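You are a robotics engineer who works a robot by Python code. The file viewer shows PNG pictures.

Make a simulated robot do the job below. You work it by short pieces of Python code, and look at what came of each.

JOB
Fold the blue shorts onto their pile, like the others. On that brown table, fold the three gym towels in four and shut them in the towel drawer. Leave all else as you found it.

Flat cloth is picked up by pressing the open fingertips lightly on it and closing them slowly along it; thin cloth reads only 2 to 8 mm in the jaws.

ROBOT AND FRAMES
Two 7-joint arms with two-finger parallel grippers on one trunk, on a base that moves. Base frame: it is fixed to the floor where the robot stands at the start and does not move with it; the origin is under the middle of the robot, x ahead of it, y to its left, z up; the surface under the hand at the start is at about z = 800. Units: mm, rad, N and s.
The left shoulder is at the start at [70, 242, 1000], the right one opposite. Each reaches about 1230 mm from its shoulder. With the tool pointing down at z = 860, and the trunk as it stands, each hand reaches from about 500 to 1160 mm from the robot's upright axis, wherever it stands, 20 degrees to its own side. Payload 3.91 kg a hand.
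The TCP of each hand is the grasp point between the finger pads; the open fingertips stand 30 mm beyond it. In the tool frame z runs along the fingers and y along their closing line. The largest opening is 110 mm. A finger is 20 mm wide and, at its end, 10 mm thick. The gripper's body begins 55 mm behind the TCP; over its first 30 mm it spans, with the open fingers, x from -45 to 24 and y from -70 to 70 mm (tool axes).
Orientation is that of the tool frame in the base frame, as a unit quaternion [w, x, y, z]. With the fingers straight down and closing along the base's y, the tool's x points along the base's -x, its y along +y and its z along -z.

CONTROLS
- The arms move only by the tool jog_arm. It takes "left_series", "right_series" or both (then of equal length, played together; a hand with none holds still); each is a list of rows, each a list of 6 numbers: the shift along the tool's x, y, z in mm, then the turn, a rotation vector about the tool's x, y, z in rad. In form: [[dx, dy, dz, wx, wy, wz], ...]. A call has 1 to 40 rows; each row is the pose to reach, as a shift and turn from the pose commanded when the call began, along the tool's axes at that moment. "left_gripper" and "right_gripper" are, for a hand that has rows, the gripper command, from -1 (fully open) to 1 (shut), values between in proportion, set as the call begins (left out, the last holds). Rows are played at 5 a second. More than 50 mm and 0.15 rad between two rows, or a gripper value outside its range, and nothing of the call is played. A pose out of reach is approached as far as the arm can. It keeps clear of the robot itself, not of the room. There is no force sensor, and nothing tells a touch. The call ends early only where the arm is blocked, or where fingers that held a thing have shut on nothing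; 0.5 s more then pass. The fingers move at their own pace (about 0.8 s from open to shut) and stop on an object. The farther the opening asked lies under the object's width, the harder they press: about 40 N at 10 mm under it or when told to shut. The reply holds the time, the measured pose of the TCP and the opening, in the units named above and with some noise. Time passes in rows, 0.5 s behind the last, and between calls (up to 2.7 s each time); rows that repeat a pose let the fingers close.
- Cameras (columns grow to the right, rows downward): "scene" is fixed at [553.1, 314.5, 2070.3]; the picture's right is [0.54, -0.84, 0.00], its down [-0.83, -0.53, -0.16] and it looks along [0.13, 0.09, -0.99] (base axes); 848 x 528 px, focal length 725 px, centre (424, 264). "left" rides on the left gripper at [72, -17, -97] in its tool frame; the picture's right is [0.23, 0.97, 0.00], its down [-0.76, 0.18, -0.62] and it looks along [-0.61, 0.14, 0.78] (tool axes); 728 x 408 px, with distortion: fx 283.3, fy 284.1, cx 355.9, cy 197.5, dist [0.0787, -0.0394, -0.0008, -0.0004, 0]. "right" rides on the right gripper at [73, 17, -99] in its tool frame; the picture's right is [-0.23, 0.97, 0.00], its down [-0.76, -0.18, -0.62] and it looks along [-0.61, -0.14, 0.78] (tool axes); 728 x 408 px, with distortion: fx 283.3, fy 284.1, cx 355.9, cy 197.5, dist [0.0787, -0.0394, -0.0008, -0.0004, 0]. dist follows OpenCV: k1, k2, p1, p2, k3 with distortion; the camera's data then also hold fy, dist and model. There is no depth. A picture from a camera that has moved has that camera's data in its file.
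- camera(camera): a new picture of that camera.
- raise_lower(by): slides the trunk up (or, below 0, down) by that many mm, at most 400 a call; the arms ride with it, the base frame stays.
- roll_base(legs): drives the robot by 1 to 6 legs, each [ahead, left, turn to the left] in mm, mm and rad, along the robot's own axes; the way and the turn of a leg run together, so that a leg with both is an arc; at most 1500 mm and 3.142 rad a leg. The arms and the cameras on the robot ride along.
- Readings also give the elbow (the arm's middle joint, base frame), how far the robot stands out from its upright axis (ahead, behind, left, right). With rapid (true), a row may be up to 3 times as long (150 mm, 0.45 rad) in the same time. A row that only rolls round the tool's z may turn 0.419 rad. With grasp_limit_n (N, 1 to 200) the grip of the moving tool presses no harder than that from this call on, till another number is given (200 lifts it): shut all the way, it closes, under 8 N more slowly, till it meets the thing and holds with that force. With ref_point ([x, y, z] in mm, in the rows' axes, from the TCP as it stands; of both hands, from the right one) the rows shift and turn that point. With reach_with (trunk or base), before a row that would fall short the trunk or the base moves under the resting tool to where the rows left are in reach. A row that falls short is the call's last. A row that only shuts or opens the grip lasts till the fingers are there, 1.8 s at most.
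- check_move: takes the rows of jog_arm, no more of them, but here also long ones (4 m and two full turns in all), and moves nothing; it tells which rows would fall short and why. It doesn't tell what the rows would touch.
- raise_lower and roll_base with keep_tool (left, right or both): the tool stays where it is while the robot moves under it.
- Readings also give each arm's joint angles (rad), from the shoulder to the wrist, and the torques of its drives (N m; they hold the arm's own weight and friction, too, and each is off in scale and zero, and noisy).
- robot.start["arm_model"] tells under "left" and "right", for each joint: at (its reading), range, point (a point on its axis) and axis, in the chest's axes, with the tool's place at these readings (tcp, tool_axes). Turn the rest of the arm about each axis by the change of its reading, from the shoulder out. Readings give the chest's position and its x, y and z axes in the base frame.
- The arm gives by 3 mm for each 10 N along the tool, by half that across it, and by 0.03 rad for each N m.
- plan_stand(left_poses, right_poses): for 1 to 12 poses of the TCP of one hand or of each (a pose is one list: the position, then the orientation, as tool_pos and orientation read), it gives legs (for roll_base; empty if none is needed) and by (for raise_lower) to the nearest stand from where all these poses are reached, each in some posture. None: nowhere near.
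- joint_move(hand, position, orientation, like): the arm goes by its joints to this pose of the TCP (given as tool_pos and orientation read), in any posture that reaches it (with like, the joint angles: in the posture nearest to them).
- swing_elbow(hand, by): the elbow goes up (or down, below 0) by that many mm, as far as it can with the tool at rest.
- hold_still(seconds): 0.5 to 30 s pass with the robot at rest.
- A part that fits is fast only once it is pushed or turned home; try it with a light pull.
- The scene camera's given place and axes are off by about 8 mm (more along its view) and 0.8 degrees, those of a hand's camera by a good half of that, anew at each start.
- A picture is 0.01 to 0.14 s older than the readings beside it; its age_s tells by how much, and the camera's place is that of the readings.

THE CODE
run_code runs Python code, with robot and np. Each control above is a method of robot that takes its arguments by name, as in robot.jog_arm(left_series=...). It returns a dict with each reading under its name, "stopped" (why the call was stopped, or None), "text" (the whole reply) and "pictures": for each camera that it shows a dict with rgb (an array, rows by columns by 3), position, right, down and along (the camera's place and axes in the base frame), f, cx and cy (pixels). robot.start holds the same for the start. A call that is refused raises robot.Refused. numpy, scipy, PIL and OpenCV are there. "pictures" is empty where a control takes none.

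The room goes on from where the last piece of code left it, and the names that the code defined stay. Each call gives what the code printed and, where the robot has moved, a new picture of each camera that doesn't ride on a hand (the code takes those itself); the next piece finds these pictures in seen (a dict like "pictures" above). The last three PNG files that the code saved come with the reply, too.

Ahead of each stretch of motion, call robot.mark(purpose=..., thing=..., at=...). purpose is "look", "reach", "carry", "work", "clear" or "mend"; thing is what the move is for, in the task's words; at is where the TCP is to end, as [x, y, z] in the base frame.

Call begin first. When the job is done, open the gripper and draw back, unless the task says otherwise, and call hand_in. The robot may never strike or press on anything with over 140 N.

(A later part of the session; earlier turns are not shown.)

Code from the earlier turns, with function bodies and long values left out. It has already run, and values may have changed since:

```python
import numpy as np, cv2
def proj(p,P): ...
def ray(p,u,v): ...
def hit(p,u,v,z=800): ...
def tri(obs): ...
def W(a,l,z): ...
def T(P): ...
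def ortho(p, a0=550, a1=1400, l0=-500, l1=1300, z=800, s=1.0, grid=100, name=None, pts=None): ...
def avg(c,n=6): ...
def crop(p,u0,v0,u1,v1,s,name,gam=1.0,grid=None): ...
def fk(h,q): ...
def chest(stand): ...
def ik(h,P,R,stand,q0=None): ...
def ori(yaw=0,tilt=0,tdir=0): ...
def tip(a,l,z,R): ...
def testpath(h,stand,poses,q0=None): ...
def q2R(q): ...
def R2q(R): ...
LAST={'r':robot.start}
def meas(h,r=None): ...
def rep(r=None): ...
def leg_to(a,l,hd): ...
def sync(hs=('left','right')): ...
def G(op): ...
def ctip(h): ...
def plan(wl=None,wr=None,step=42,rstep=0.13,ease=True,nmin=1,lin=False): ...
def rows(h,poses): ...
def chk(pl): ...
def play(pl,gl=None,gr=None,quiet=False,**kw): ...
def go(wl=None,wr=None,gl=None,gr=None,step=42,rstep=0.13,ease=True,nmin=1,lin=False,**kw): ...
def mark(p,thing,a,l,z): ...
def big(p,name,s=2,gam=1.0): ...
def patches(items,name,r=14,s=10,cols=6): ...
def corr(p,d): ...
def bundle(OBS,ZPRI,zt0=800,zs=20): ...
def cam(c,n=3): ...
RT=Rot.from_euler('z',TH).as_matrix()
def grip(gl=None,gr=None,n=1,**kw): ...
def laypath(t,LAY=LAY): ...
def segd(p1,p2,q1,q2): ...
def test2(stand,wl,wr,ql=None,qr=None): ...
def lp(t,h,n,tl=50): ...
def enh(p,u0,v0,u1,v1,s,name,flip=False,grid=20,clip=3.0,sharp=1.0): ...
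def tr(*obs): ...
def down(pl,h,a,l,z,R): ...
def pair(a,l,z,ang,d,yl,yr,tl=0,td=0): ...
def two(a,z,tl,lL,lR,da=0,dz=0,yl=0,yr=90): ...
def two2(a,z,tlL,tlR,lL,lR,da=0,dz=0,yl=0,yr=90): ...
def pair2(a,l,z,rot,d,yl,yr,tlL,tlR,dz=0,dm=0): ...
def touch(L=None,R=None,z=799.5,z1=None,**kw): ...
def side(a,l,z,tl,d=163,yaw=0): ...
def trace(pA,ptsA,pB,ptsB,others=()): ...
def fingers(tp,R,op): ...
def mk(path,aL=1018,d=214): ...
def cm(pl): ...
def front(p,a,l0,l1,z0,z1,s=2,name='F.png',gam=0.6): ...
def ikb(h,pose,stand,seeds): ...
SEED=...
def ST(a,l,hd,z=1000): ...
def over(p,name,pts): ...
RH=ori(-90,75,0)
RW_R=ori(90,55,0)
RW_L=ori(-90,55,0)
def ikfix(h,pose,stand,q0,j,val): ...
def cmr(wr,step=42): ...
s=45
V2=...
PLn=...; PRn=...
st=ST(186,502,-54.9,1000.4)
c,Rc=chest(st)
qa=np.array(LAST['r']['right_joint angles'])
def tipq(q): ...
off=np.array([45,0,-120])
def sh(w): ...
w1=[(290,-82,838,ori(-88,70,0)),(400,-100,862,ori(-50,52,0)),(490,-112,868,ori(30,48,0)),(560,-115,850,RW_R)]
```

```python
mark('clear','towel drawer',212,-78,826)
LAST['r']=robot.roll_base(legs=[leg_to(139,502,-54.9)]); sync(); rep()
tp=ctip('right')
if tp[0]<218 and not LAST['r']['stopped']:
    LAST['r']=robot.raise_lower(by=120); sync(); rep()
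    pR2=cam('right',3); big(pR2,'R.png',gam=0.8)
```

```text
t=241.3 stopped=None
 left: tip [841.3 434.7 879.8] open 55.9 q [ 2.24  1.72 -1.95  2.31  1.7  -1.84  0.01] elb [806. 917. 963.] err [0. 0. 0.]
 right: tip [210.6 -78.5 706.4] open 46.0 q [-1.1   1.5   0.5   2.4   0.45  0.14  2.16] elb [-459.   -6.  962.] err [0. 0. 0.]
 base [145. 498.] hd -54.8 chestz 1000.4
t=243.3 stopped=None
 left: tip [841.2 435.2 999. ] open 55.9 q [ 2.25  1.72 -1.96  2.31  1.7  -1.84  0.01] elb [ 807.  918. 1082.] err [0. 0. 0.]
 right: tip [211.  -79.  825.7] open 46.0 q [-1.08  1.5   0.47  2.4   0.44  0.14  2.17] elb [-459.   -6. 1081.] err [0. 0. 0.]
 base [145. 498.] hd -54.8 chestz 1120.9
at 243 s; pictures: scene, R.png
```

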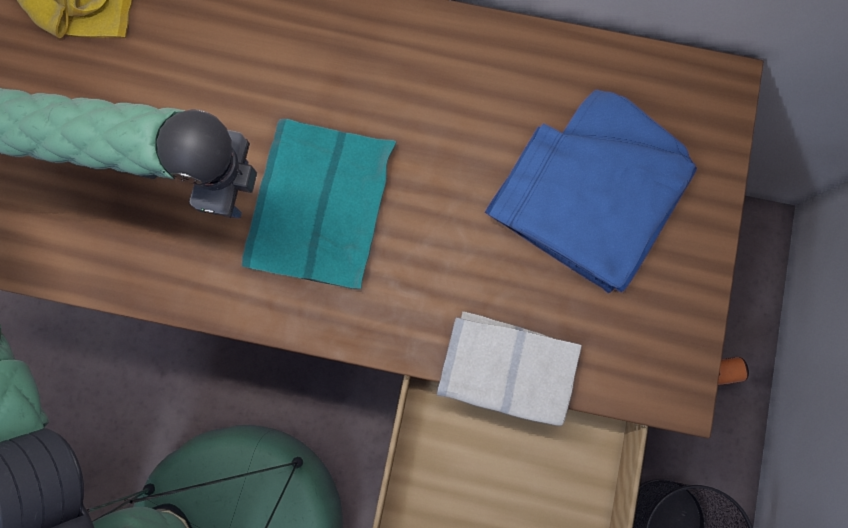

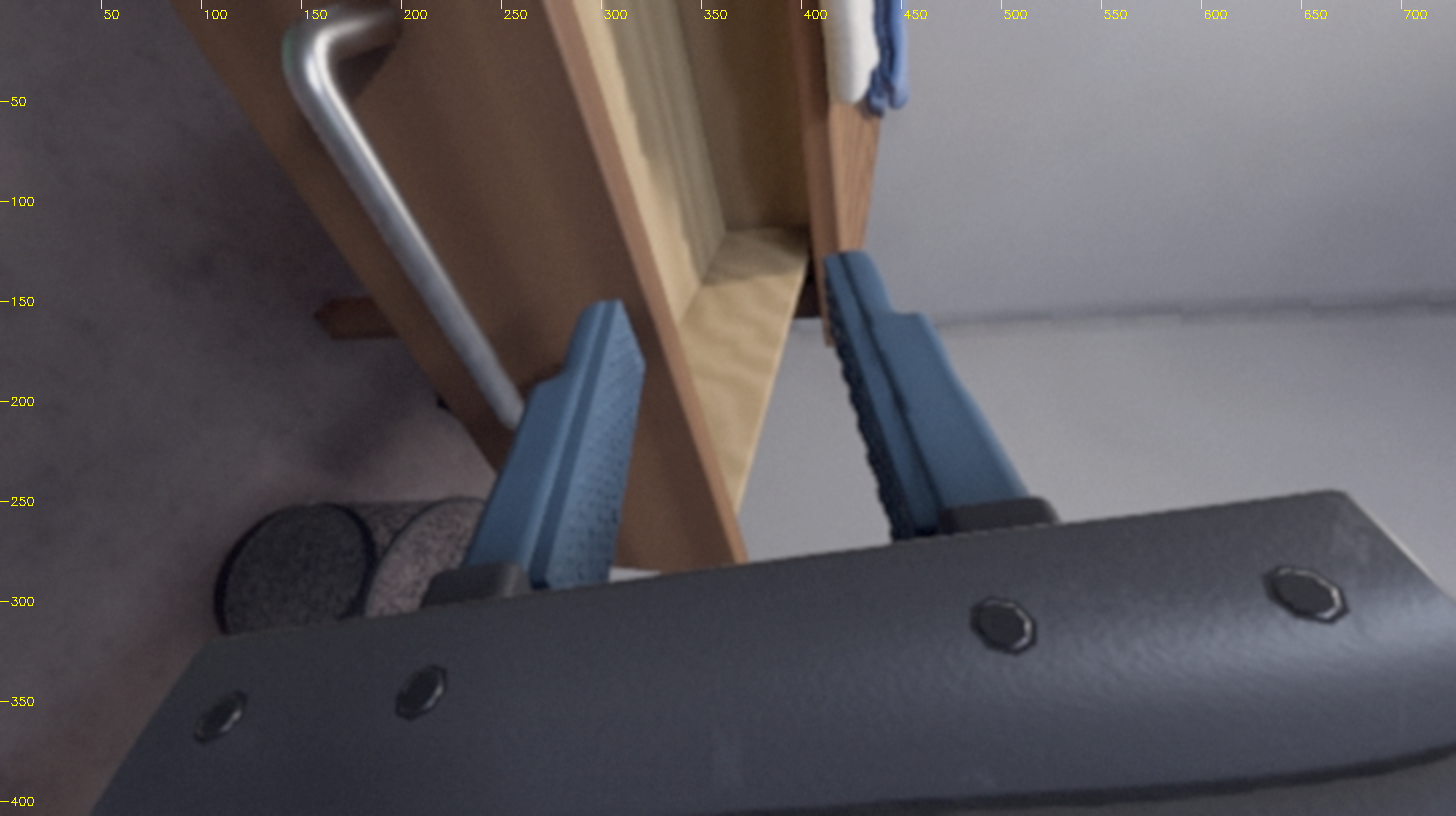

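```python
def hitl(p,u,v,l):
    d=RT.T@ray(p,u,v); o=T(p['position']); return o+d*(l-o[1])/d[1]
def hita(p,u,v,a):
    d=RT.T@ray(p,u,v); o=T(p['position']); return o+d*(a-o[0])/d[0]
for uv in [(362,115),(350,142),(339,162),(402,125),(388,180),(368,255),(402,112)]: print(uv,hitl(pR2,*uv,-285).round(0))
for uv in [(272,0),(315,130),(360,260)]: print('front top',uv,hita(pR2,*uv,278).round(0))
print(proj(pR2,W(240,-14,710)),proj(pR2,W(240,-142,710)))
enh(pR2,270,0,470,290,4,'R.png',grid=10,clip=2)
pR_dr=pR2
```

```text
(362, 115) [ 743. -285.  647.]
(350, 142) [ 612. -285.  652.]
(339, 162) [ 536. -285.  651.]
(402, 125) [ 668. -285.  756.]
(388, 180) [ 473. -285.  760.]
(368, 255) [ 316. -285.  761.]
(402, 112) [ 734. -285.  747.]
front top (272, 0) [278. -14. 770.]
front top (315, 130) [278. -92. 768.]
front top (360, 260) [ 278. -245.  769.]
[143.69834126  37.76252504] [253.40892927 213.8271606 ]
at 243 s; pictures: R.png
```

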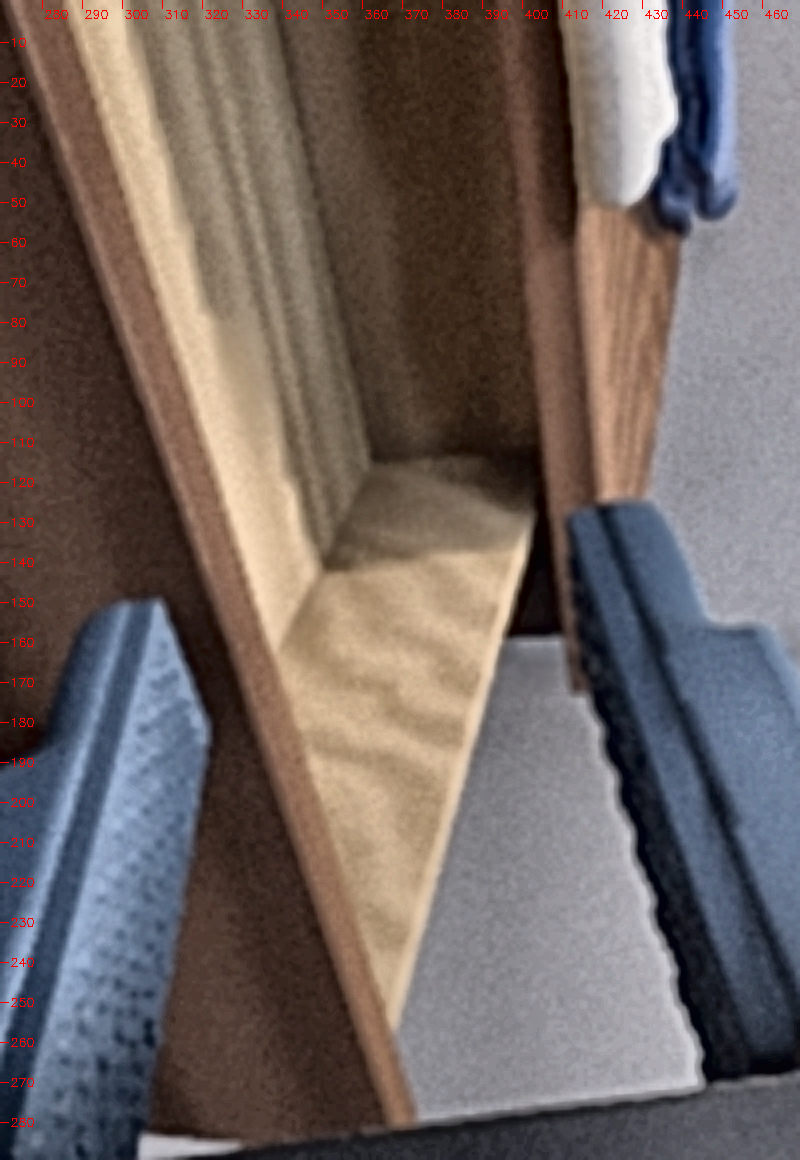

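```python
wr=[(290,-82,838,ori(-88,70,0)),(400,-100,862,ori(-50,52,0)),(490,-112,866,ori(30,48,0)),(566,-115,838,RW_R)]
wl=[(800,380,985,ori(-90,6,0)),(700,240,945,ori(-90,22,0)),(585,100,885,ori(-90,44,0)),(572,52,838,RW_L)]
pl=plan(wl,wr,rstep=0.145); t=cm(pl); print(len(pl['left']),t)
if 'every row' in t:
    mark('reach','white towel',566,-115,838)
    play(pl,gl=56,gr=56)
    pL=cam('left',3); big(pL,'L.png',gam=0.8); pR=cam('right',3); big(pR,'R.png',gam=0.8)
```

```text
25 every row is in reach
t=253.0 stopped=None
 left: tip [571.4  52.3 839.2] open 55.9 q [ 1.9   0.24 -2.21  2.19  1.23 -1.86  1.31] elb [ 756.  222. 1270.] err [-0.6  0.5  1.2]
 right: tip [ 565.1 -113.5  838.6] open 55.9 q [ 1.75  0.75 -2.1   2.09  0.52 -0.38 -0.43] elb [ -57. -235. 1178.] err [-0.9  1.4  0.6]
 base [145. 498.] hd -54.8 chestz 1119.7
at 253 s; pictures: scene, L.png, R.png
```

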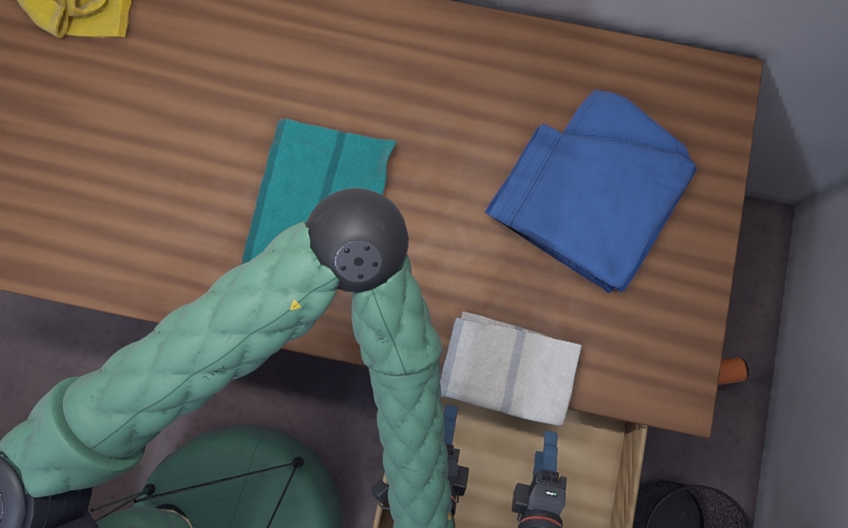

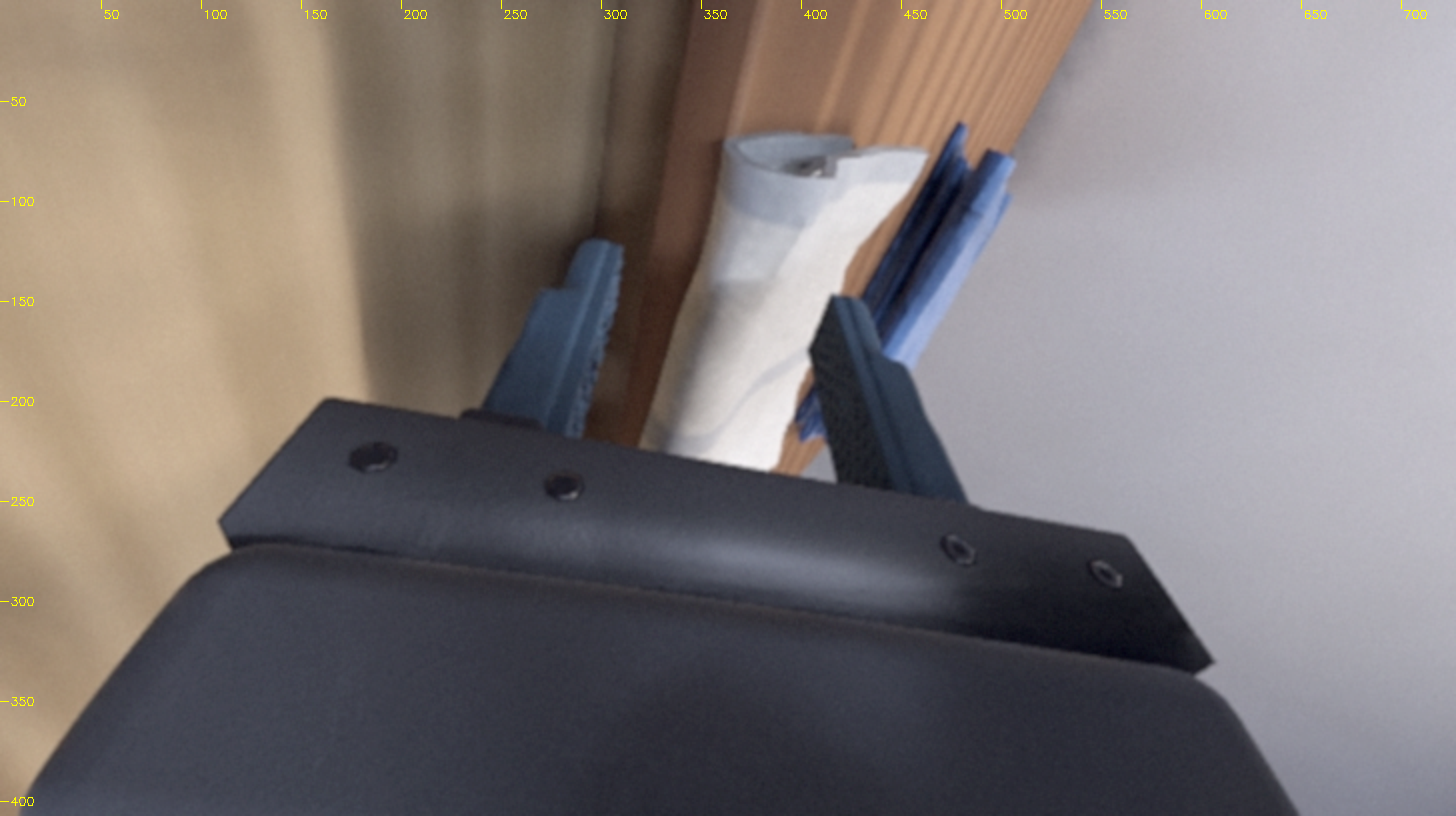

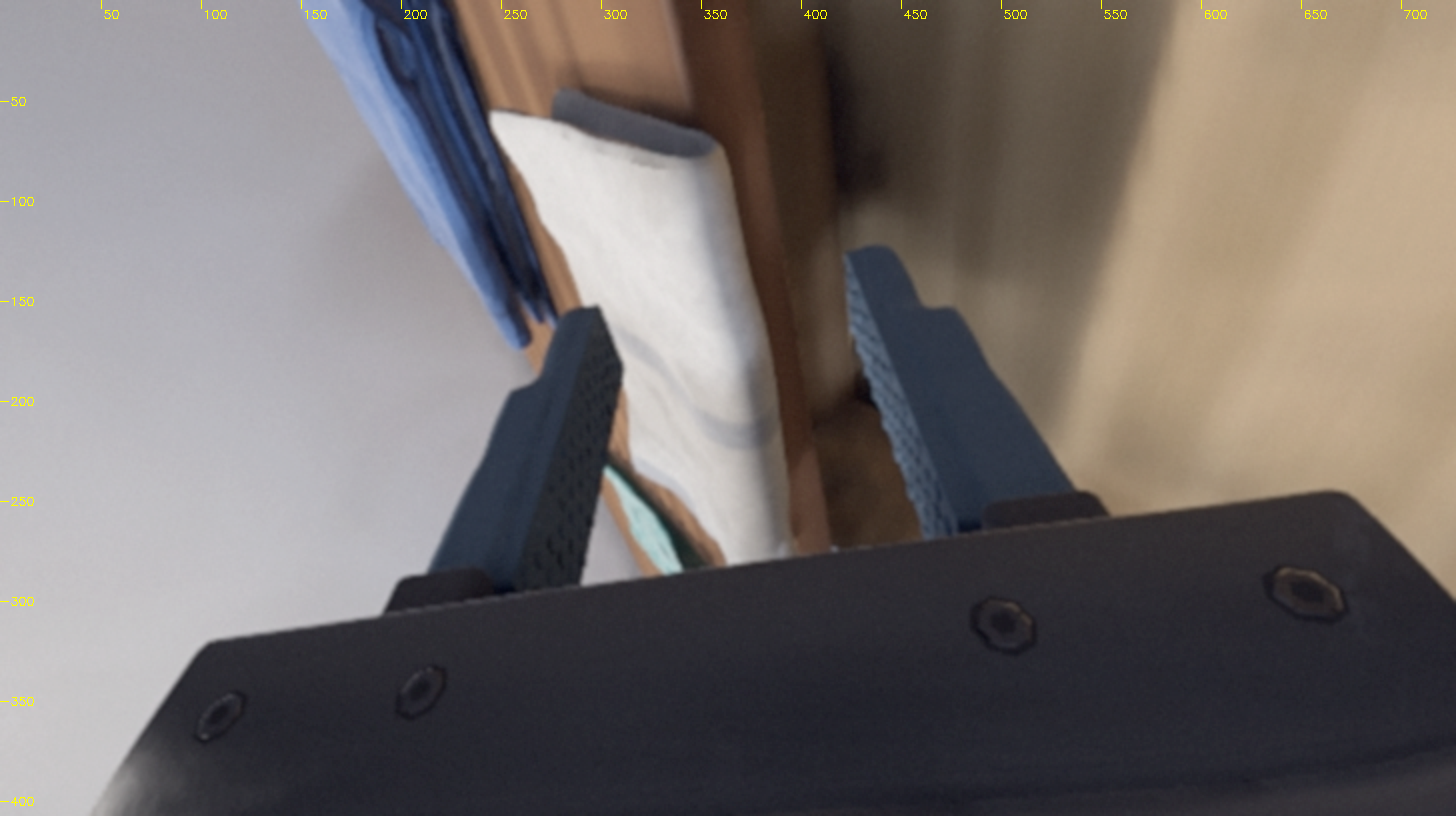

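```python
enh(pL,330,40,480,180,7,'L.png',grid=10,clip=2); enh(pR,230,20,410,160,7,'R.png',grid=10,clip=2)
for uv in [(362,70),(368,68),(365,80),(385,86),(415,88),(395,66),(425,68)]: print('L',uv,hitl(pL,*uv,76).round(0))
for uv in [(360,74),(352,66),(350,80),(330,82),(300,68),(320,56)]: print('R',uv,hitl(pR,*uv,-140).round(0))
print('table edge',proj(pL,W(627,90,800)),proj(pL,W(627,120,800)),proj(pR,W(627,-150,800)),proj(pR,W(627,-170,800)))
```

```text
L (362, 70) [619.  76. 801.]
L (368, 68) [628.  76. 800.]
L (365, 80) [604.  76. 813.]
L (385, 86) [610.  76. 825.]
L (415, 88) [631.  76. 835.]
L (395, 66) [660.  76. 804.]
L (425, 68) [690.  76. 815.]
R (360, 74) [ 590. -140.  816.]
R (352, 66) [ 608. -140.  809.]
R (350, 80) [ 589. -140.  823.]
R (330, 82) [ 599. -140.  829.]
R (300, 68) [ 649. -140.  822.]
R (320, 56) [ 658. -140.  802.]
table edge [373.17686298  44.6994279 ] [387.71199364 -14.6755205 ] [341.99911054  39.59664421] [332.36167123  -2.48983529]
at 253 s; pictures: L.png, R.png
```

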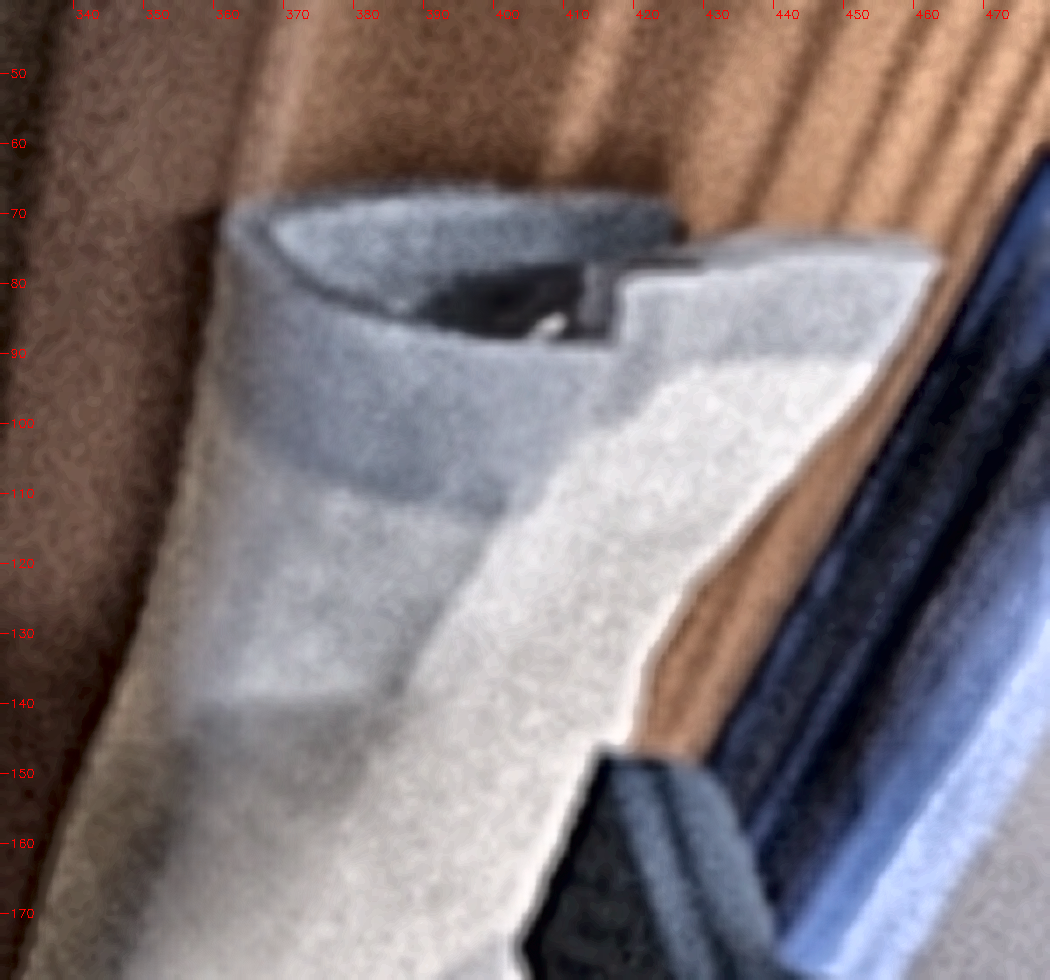

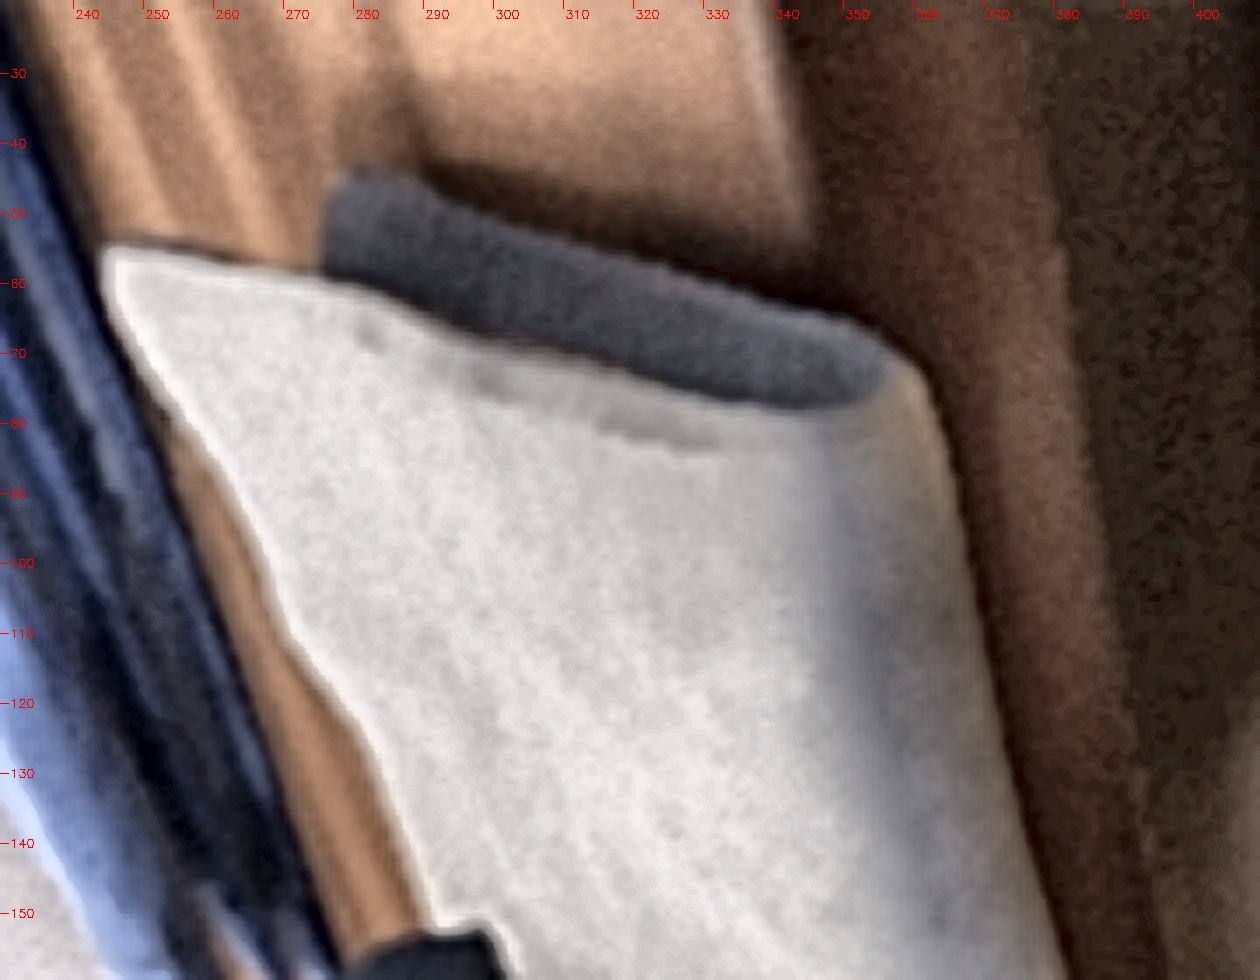

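```python
mark('reach','white towel',627,50,808)
go([(627,50,808,RW_L)],[(620,-114,808,RW_R)],step=30,ease=False,quiet=True)
mark('work','white towel',627,50,808)
grip(gl=0,gr=0,grasp_limit_n=30)
pL=cam('left',3); big(pL,'L.png',gam=0.8); pR=cam('right',3); big(pR,'R.png',gam=0.8)
```

```text
t=256.3 stopped=None
 left: tip [626.6  49.9 810.1] open 9.4 q [ 1.88  0.3  -2.29  2.16  1.14 -1.8   1.26] elb [ 782.  245. 1259.] err [-0.4 -0.1  2.1]
 right: tip [ 619.6 -111.9  809.7] open 9.6 q [ 1.68  0.65 -2.06  1.98  0.5  -0.38 -0.42] elb [-1.000e+00 -2.380e+02  1.151e+03] err [-0.4  2.   1.7]
 base [145. 498.] hd -54.8 chestz 1120.2
at 256 s; pictures: scene, L.png, R.png
```

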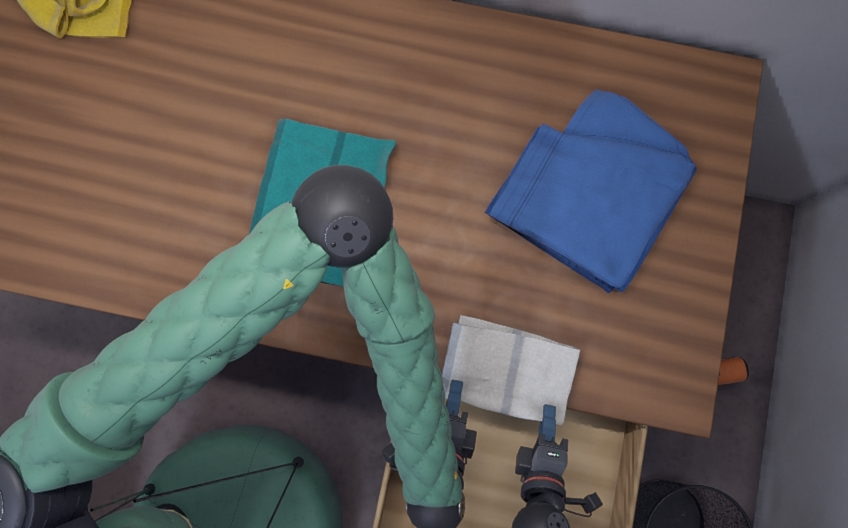

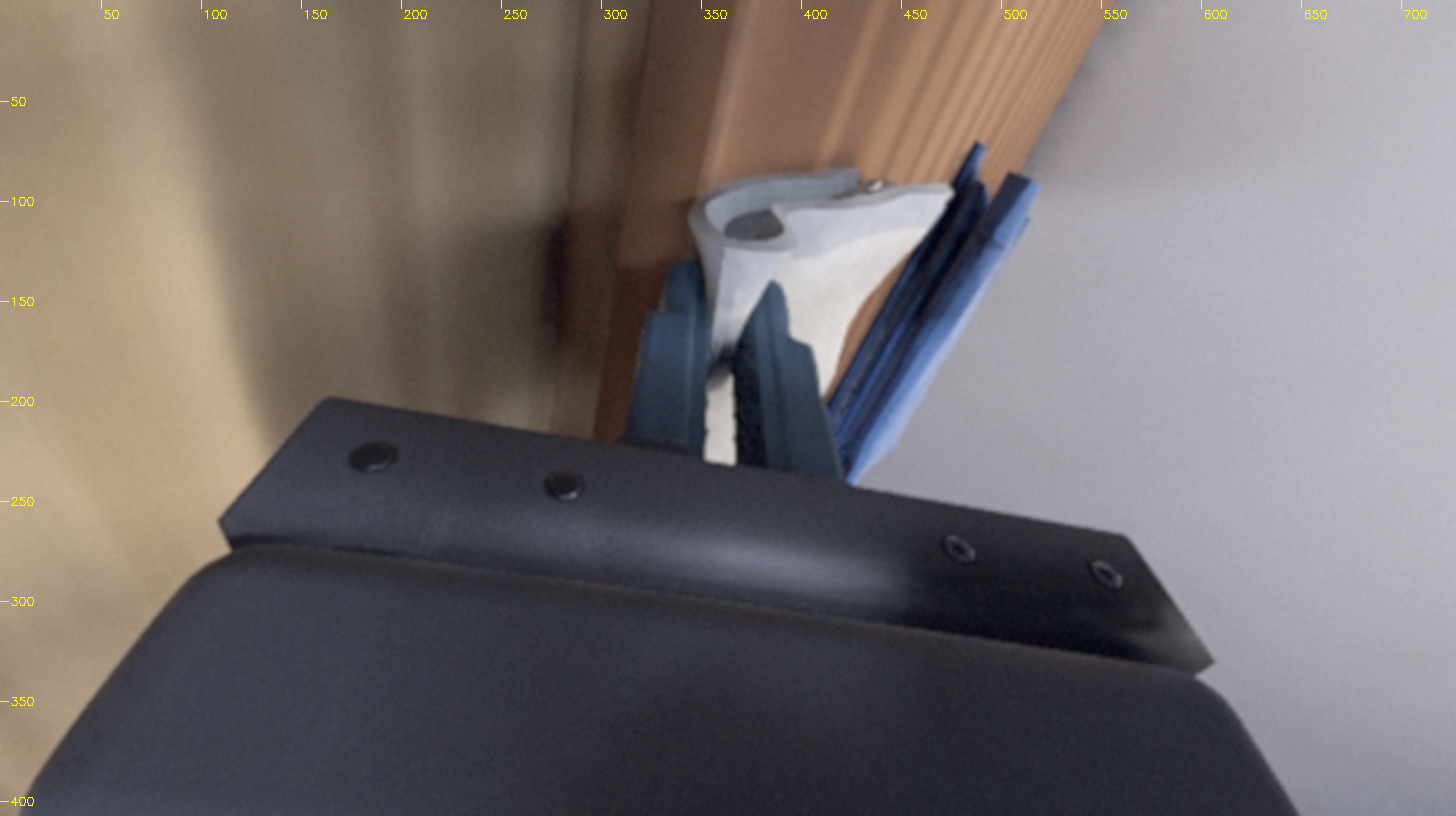

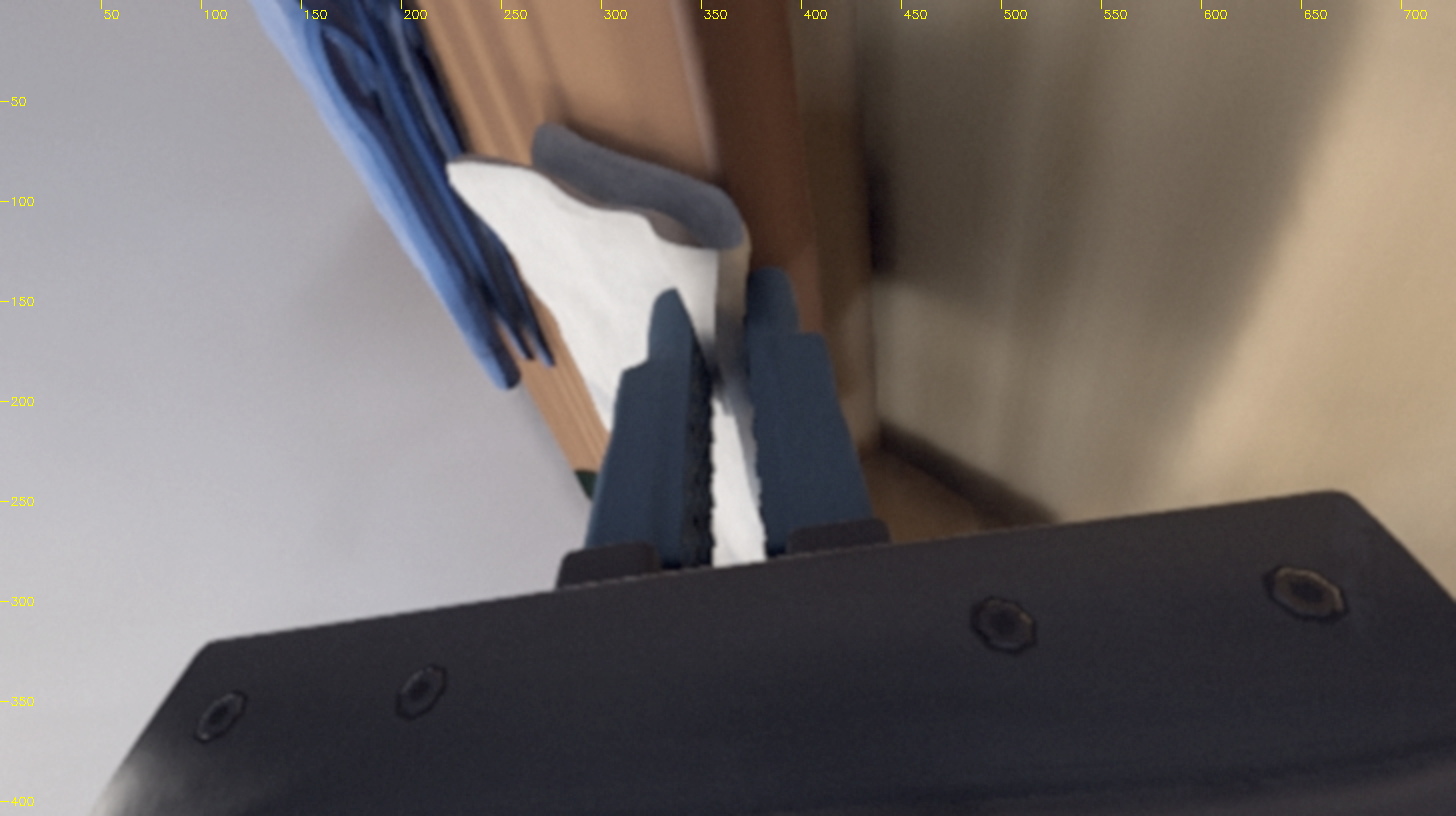

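```python
def sd(a,l,z,tl,d=164,da=0):
    return (a+da/2,l+d/2,z,ori(-90,abs(tl),0 if tl>=0 else 180)),(a-da/2,l-d/2,z,ori(90,abs(tl),0 if tl>=0 else 180))
def sds(L): 
    w=[sd(*x) for x in L]; return [x[0] for x in w],[x[1] for x in w]
wl,wr=sds([(618,-30,828,55,164,6),(582,-15,868,48,164,3),(535,5,878,38,164,0),(525,10,855,32,164,0)])
pl=plan(wl,wr,step=32); t=cm(pl); print(len(pl['left']),t)
if 'every row' in t:
    mark('carry','white towel',505,92,678)
    play(pl)
    pL=cam('left',3); big(pL,'L.png',gam=0.8); pR=cam('right',3); big(pR,'R.png',gam=0.8)
```

```text
6 every row is in reach
t=258.3 stopped=None
 left: tip [524.1  91.9 856.5] open 8.8 q [ 1.9   0.4  -2.05  2.31  1.37 -1.65  1.27] elb [ 810.  287. 1269.] err [-1.   0.   1.5]
 right: tip [524.3 -70.5 856.9] open 9.1 q [ 2.13  0.53 -2.4   2.16  1.2  -0.42 -0.72] elb [  25. -185. 1355.] err [-0.9  1.5  1.8]
 base [145. 498.] hd -54.8 chestz 1121.1
at 261 s; pictures: scene, L.png, R.png
```

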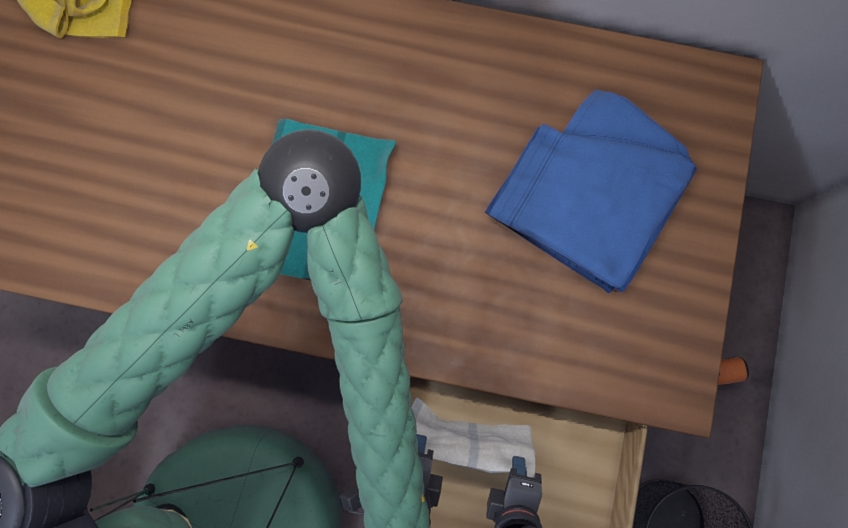

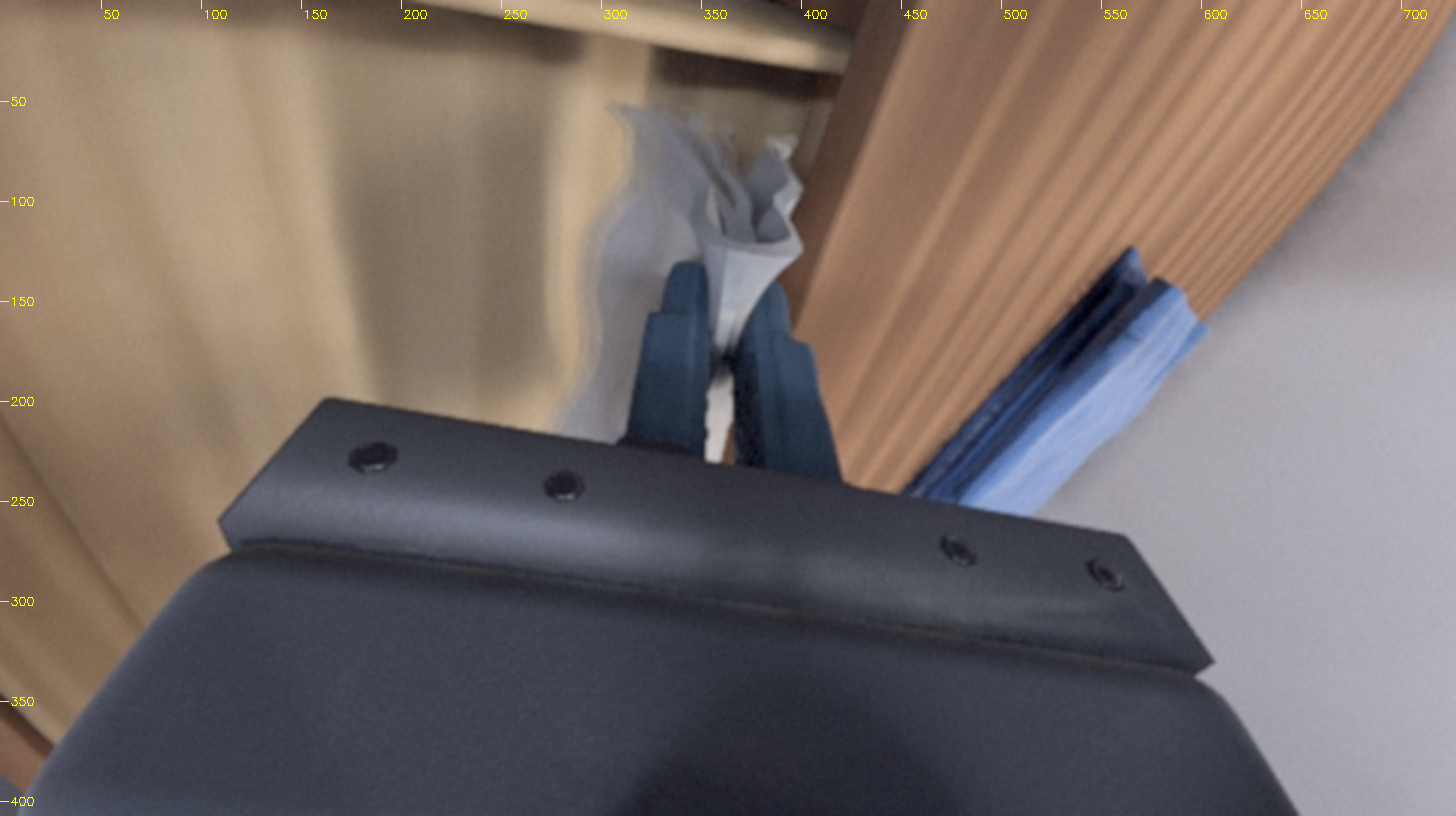

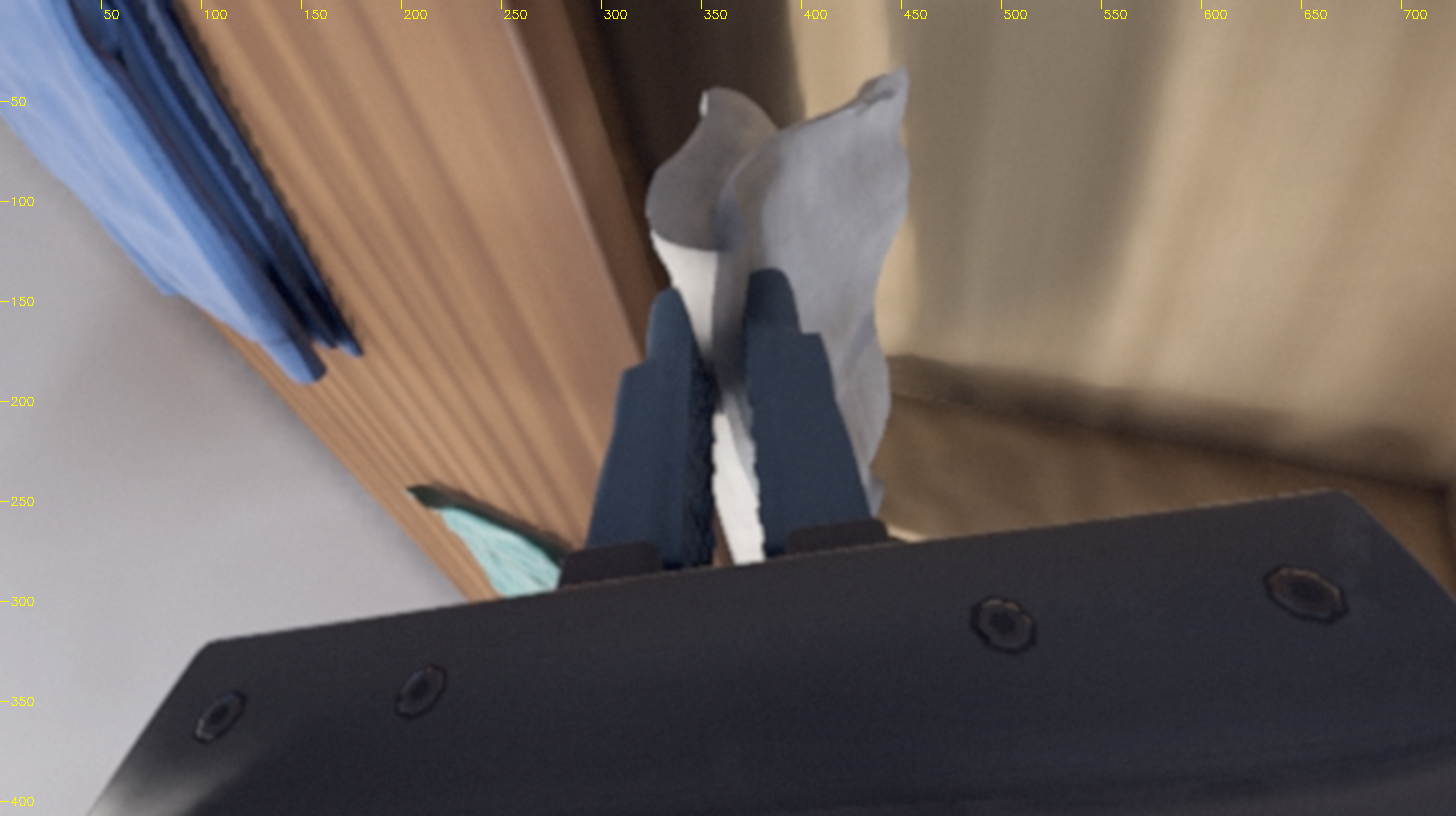

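```python
wl,wr=sds([(560,10,825,35),(598,10,783,37),(585,10,756,36),(545,10,714,32),(514,10,688,28),(496,10,678,27)])
pl=plan(wl,wr,step=26); t=cm(pl); print(len(pl['left']),t)
if 'every row' in t:
    mark('carry','white towel',496,92,678)
    play(pl)
    pL=cam('left',3); big(pL,'L.png',gam=0.8); pR=cam('right',3); big(pR,'R.png',gam=0.8)
```

```text
11 every row is in reach
t=263.6 stopped=None
 left: tip [495.3  91.8 679.8] open 8.8 q [ 1.63  0.33 -2.17  2.2   1.13 -1.53  1.35] elb [ 802.  242. 1131.] err [-0.7 -0.1  1.9]
 right: tip [495.7 -70.3 678.7] open 9.1 q [ 1.69  0.63 -2.22  2.07  0.96 -0.64 -0.78] elb [   7. -238. 1149.] err [-0.3  1.6  0.7]
 base [145. 498.] hd -54.8 chestz 1118.3
at 264 s; pictures: scene, L.png, R.png
```

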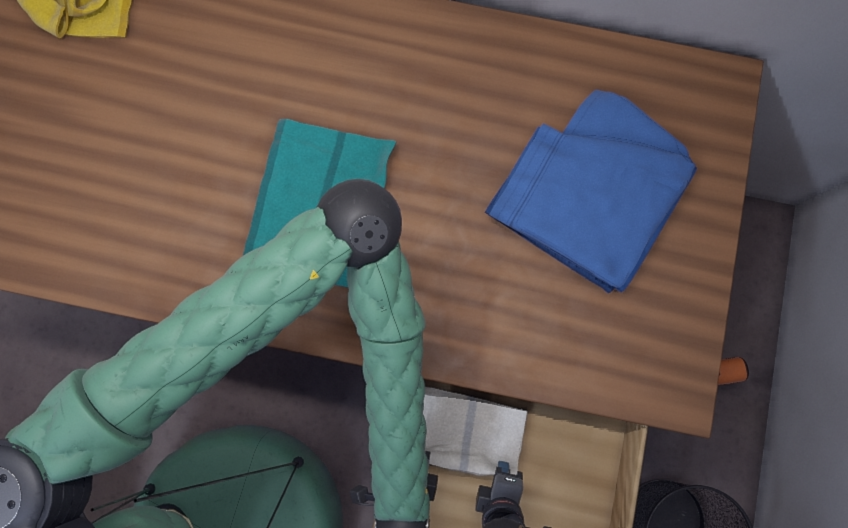

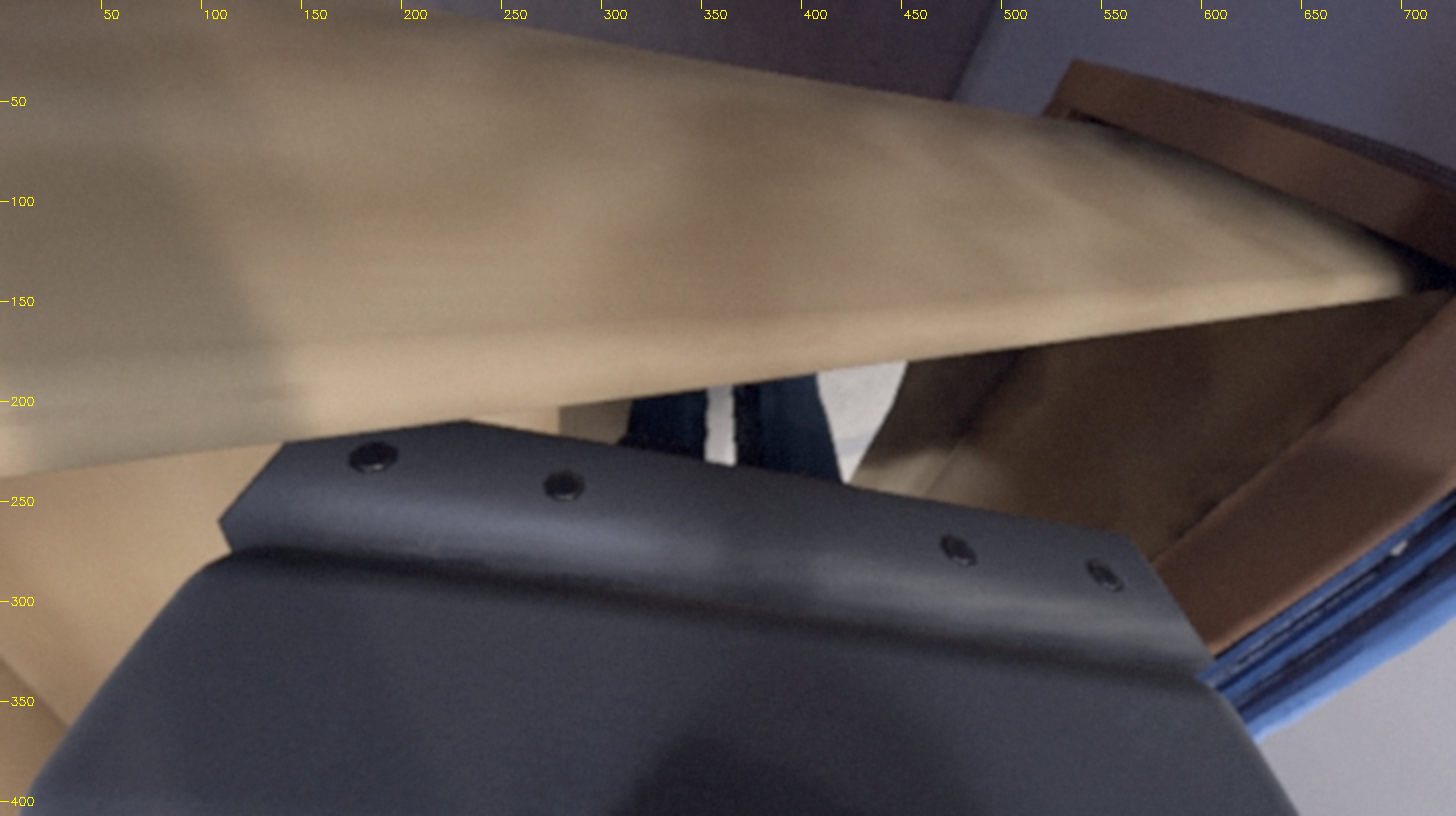

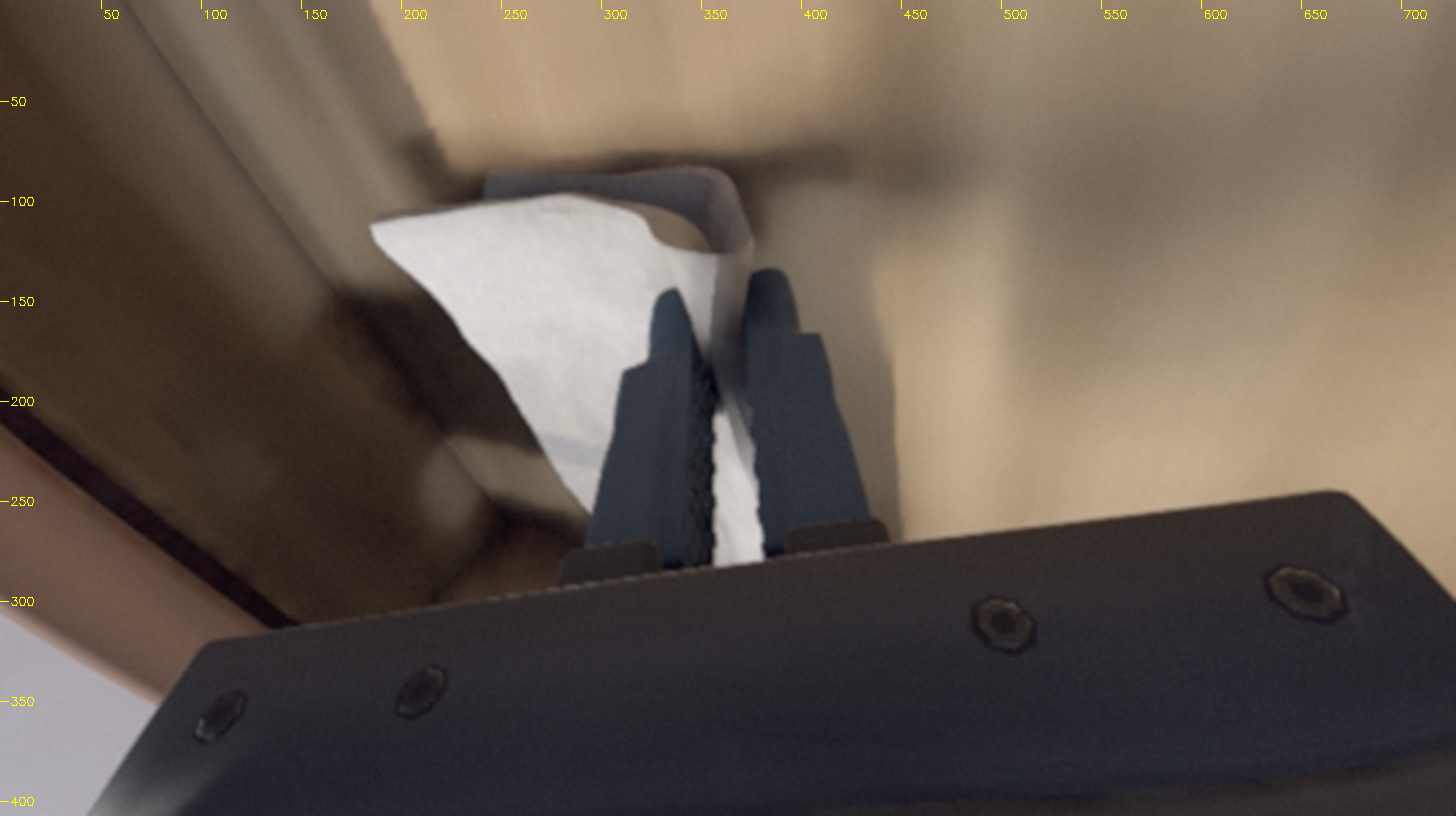

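```python
mark('clear','white towel',440,85,830)
wl,wr=sds([(486,10,678,26)]); play(plan(wl,wr),gl=36,gr=36,quiet=True)
wl,wr=sds([(465,10,700,23),(452,10,760,16),(470,20,850,8)])
pl=plan(wl,wr,step=36); t=cm(pl); print(t)
if 'every row' in t:
    play(pl)
    pL=cam('left',3); big(pL,'L.png',gam=0.8); pR=cam('right',3); big(pR,'R.png',gam=0.8); pS=cam('scene',4); ortho(pS,300,750,-350,250,z=670,s=2,grid=50,name='S.png')
```

```text
every row is in reach
t=266.4 stopped=None
 left: tip [470.5 102.8 851.6] open 35.9 q [ 1.78  0.54 -1.89  2.34  1.49 -1.42  1.16] elb [ 857.  341. 1212.] err [0.5 0.9 1.6]
 right: tip [470.  -60.3 850.7] open 36.1 q [ 1.94  0.61 -2.1   2.12  1.6  -1.04 -1.09] elb [   4. -218. 1271.] err [0.1 1.7 0.7]
 base [145. 498.] hd -54.8 chestz 1120.4
at 266 s; pictures: scene, L.png, R.png, S.png
```

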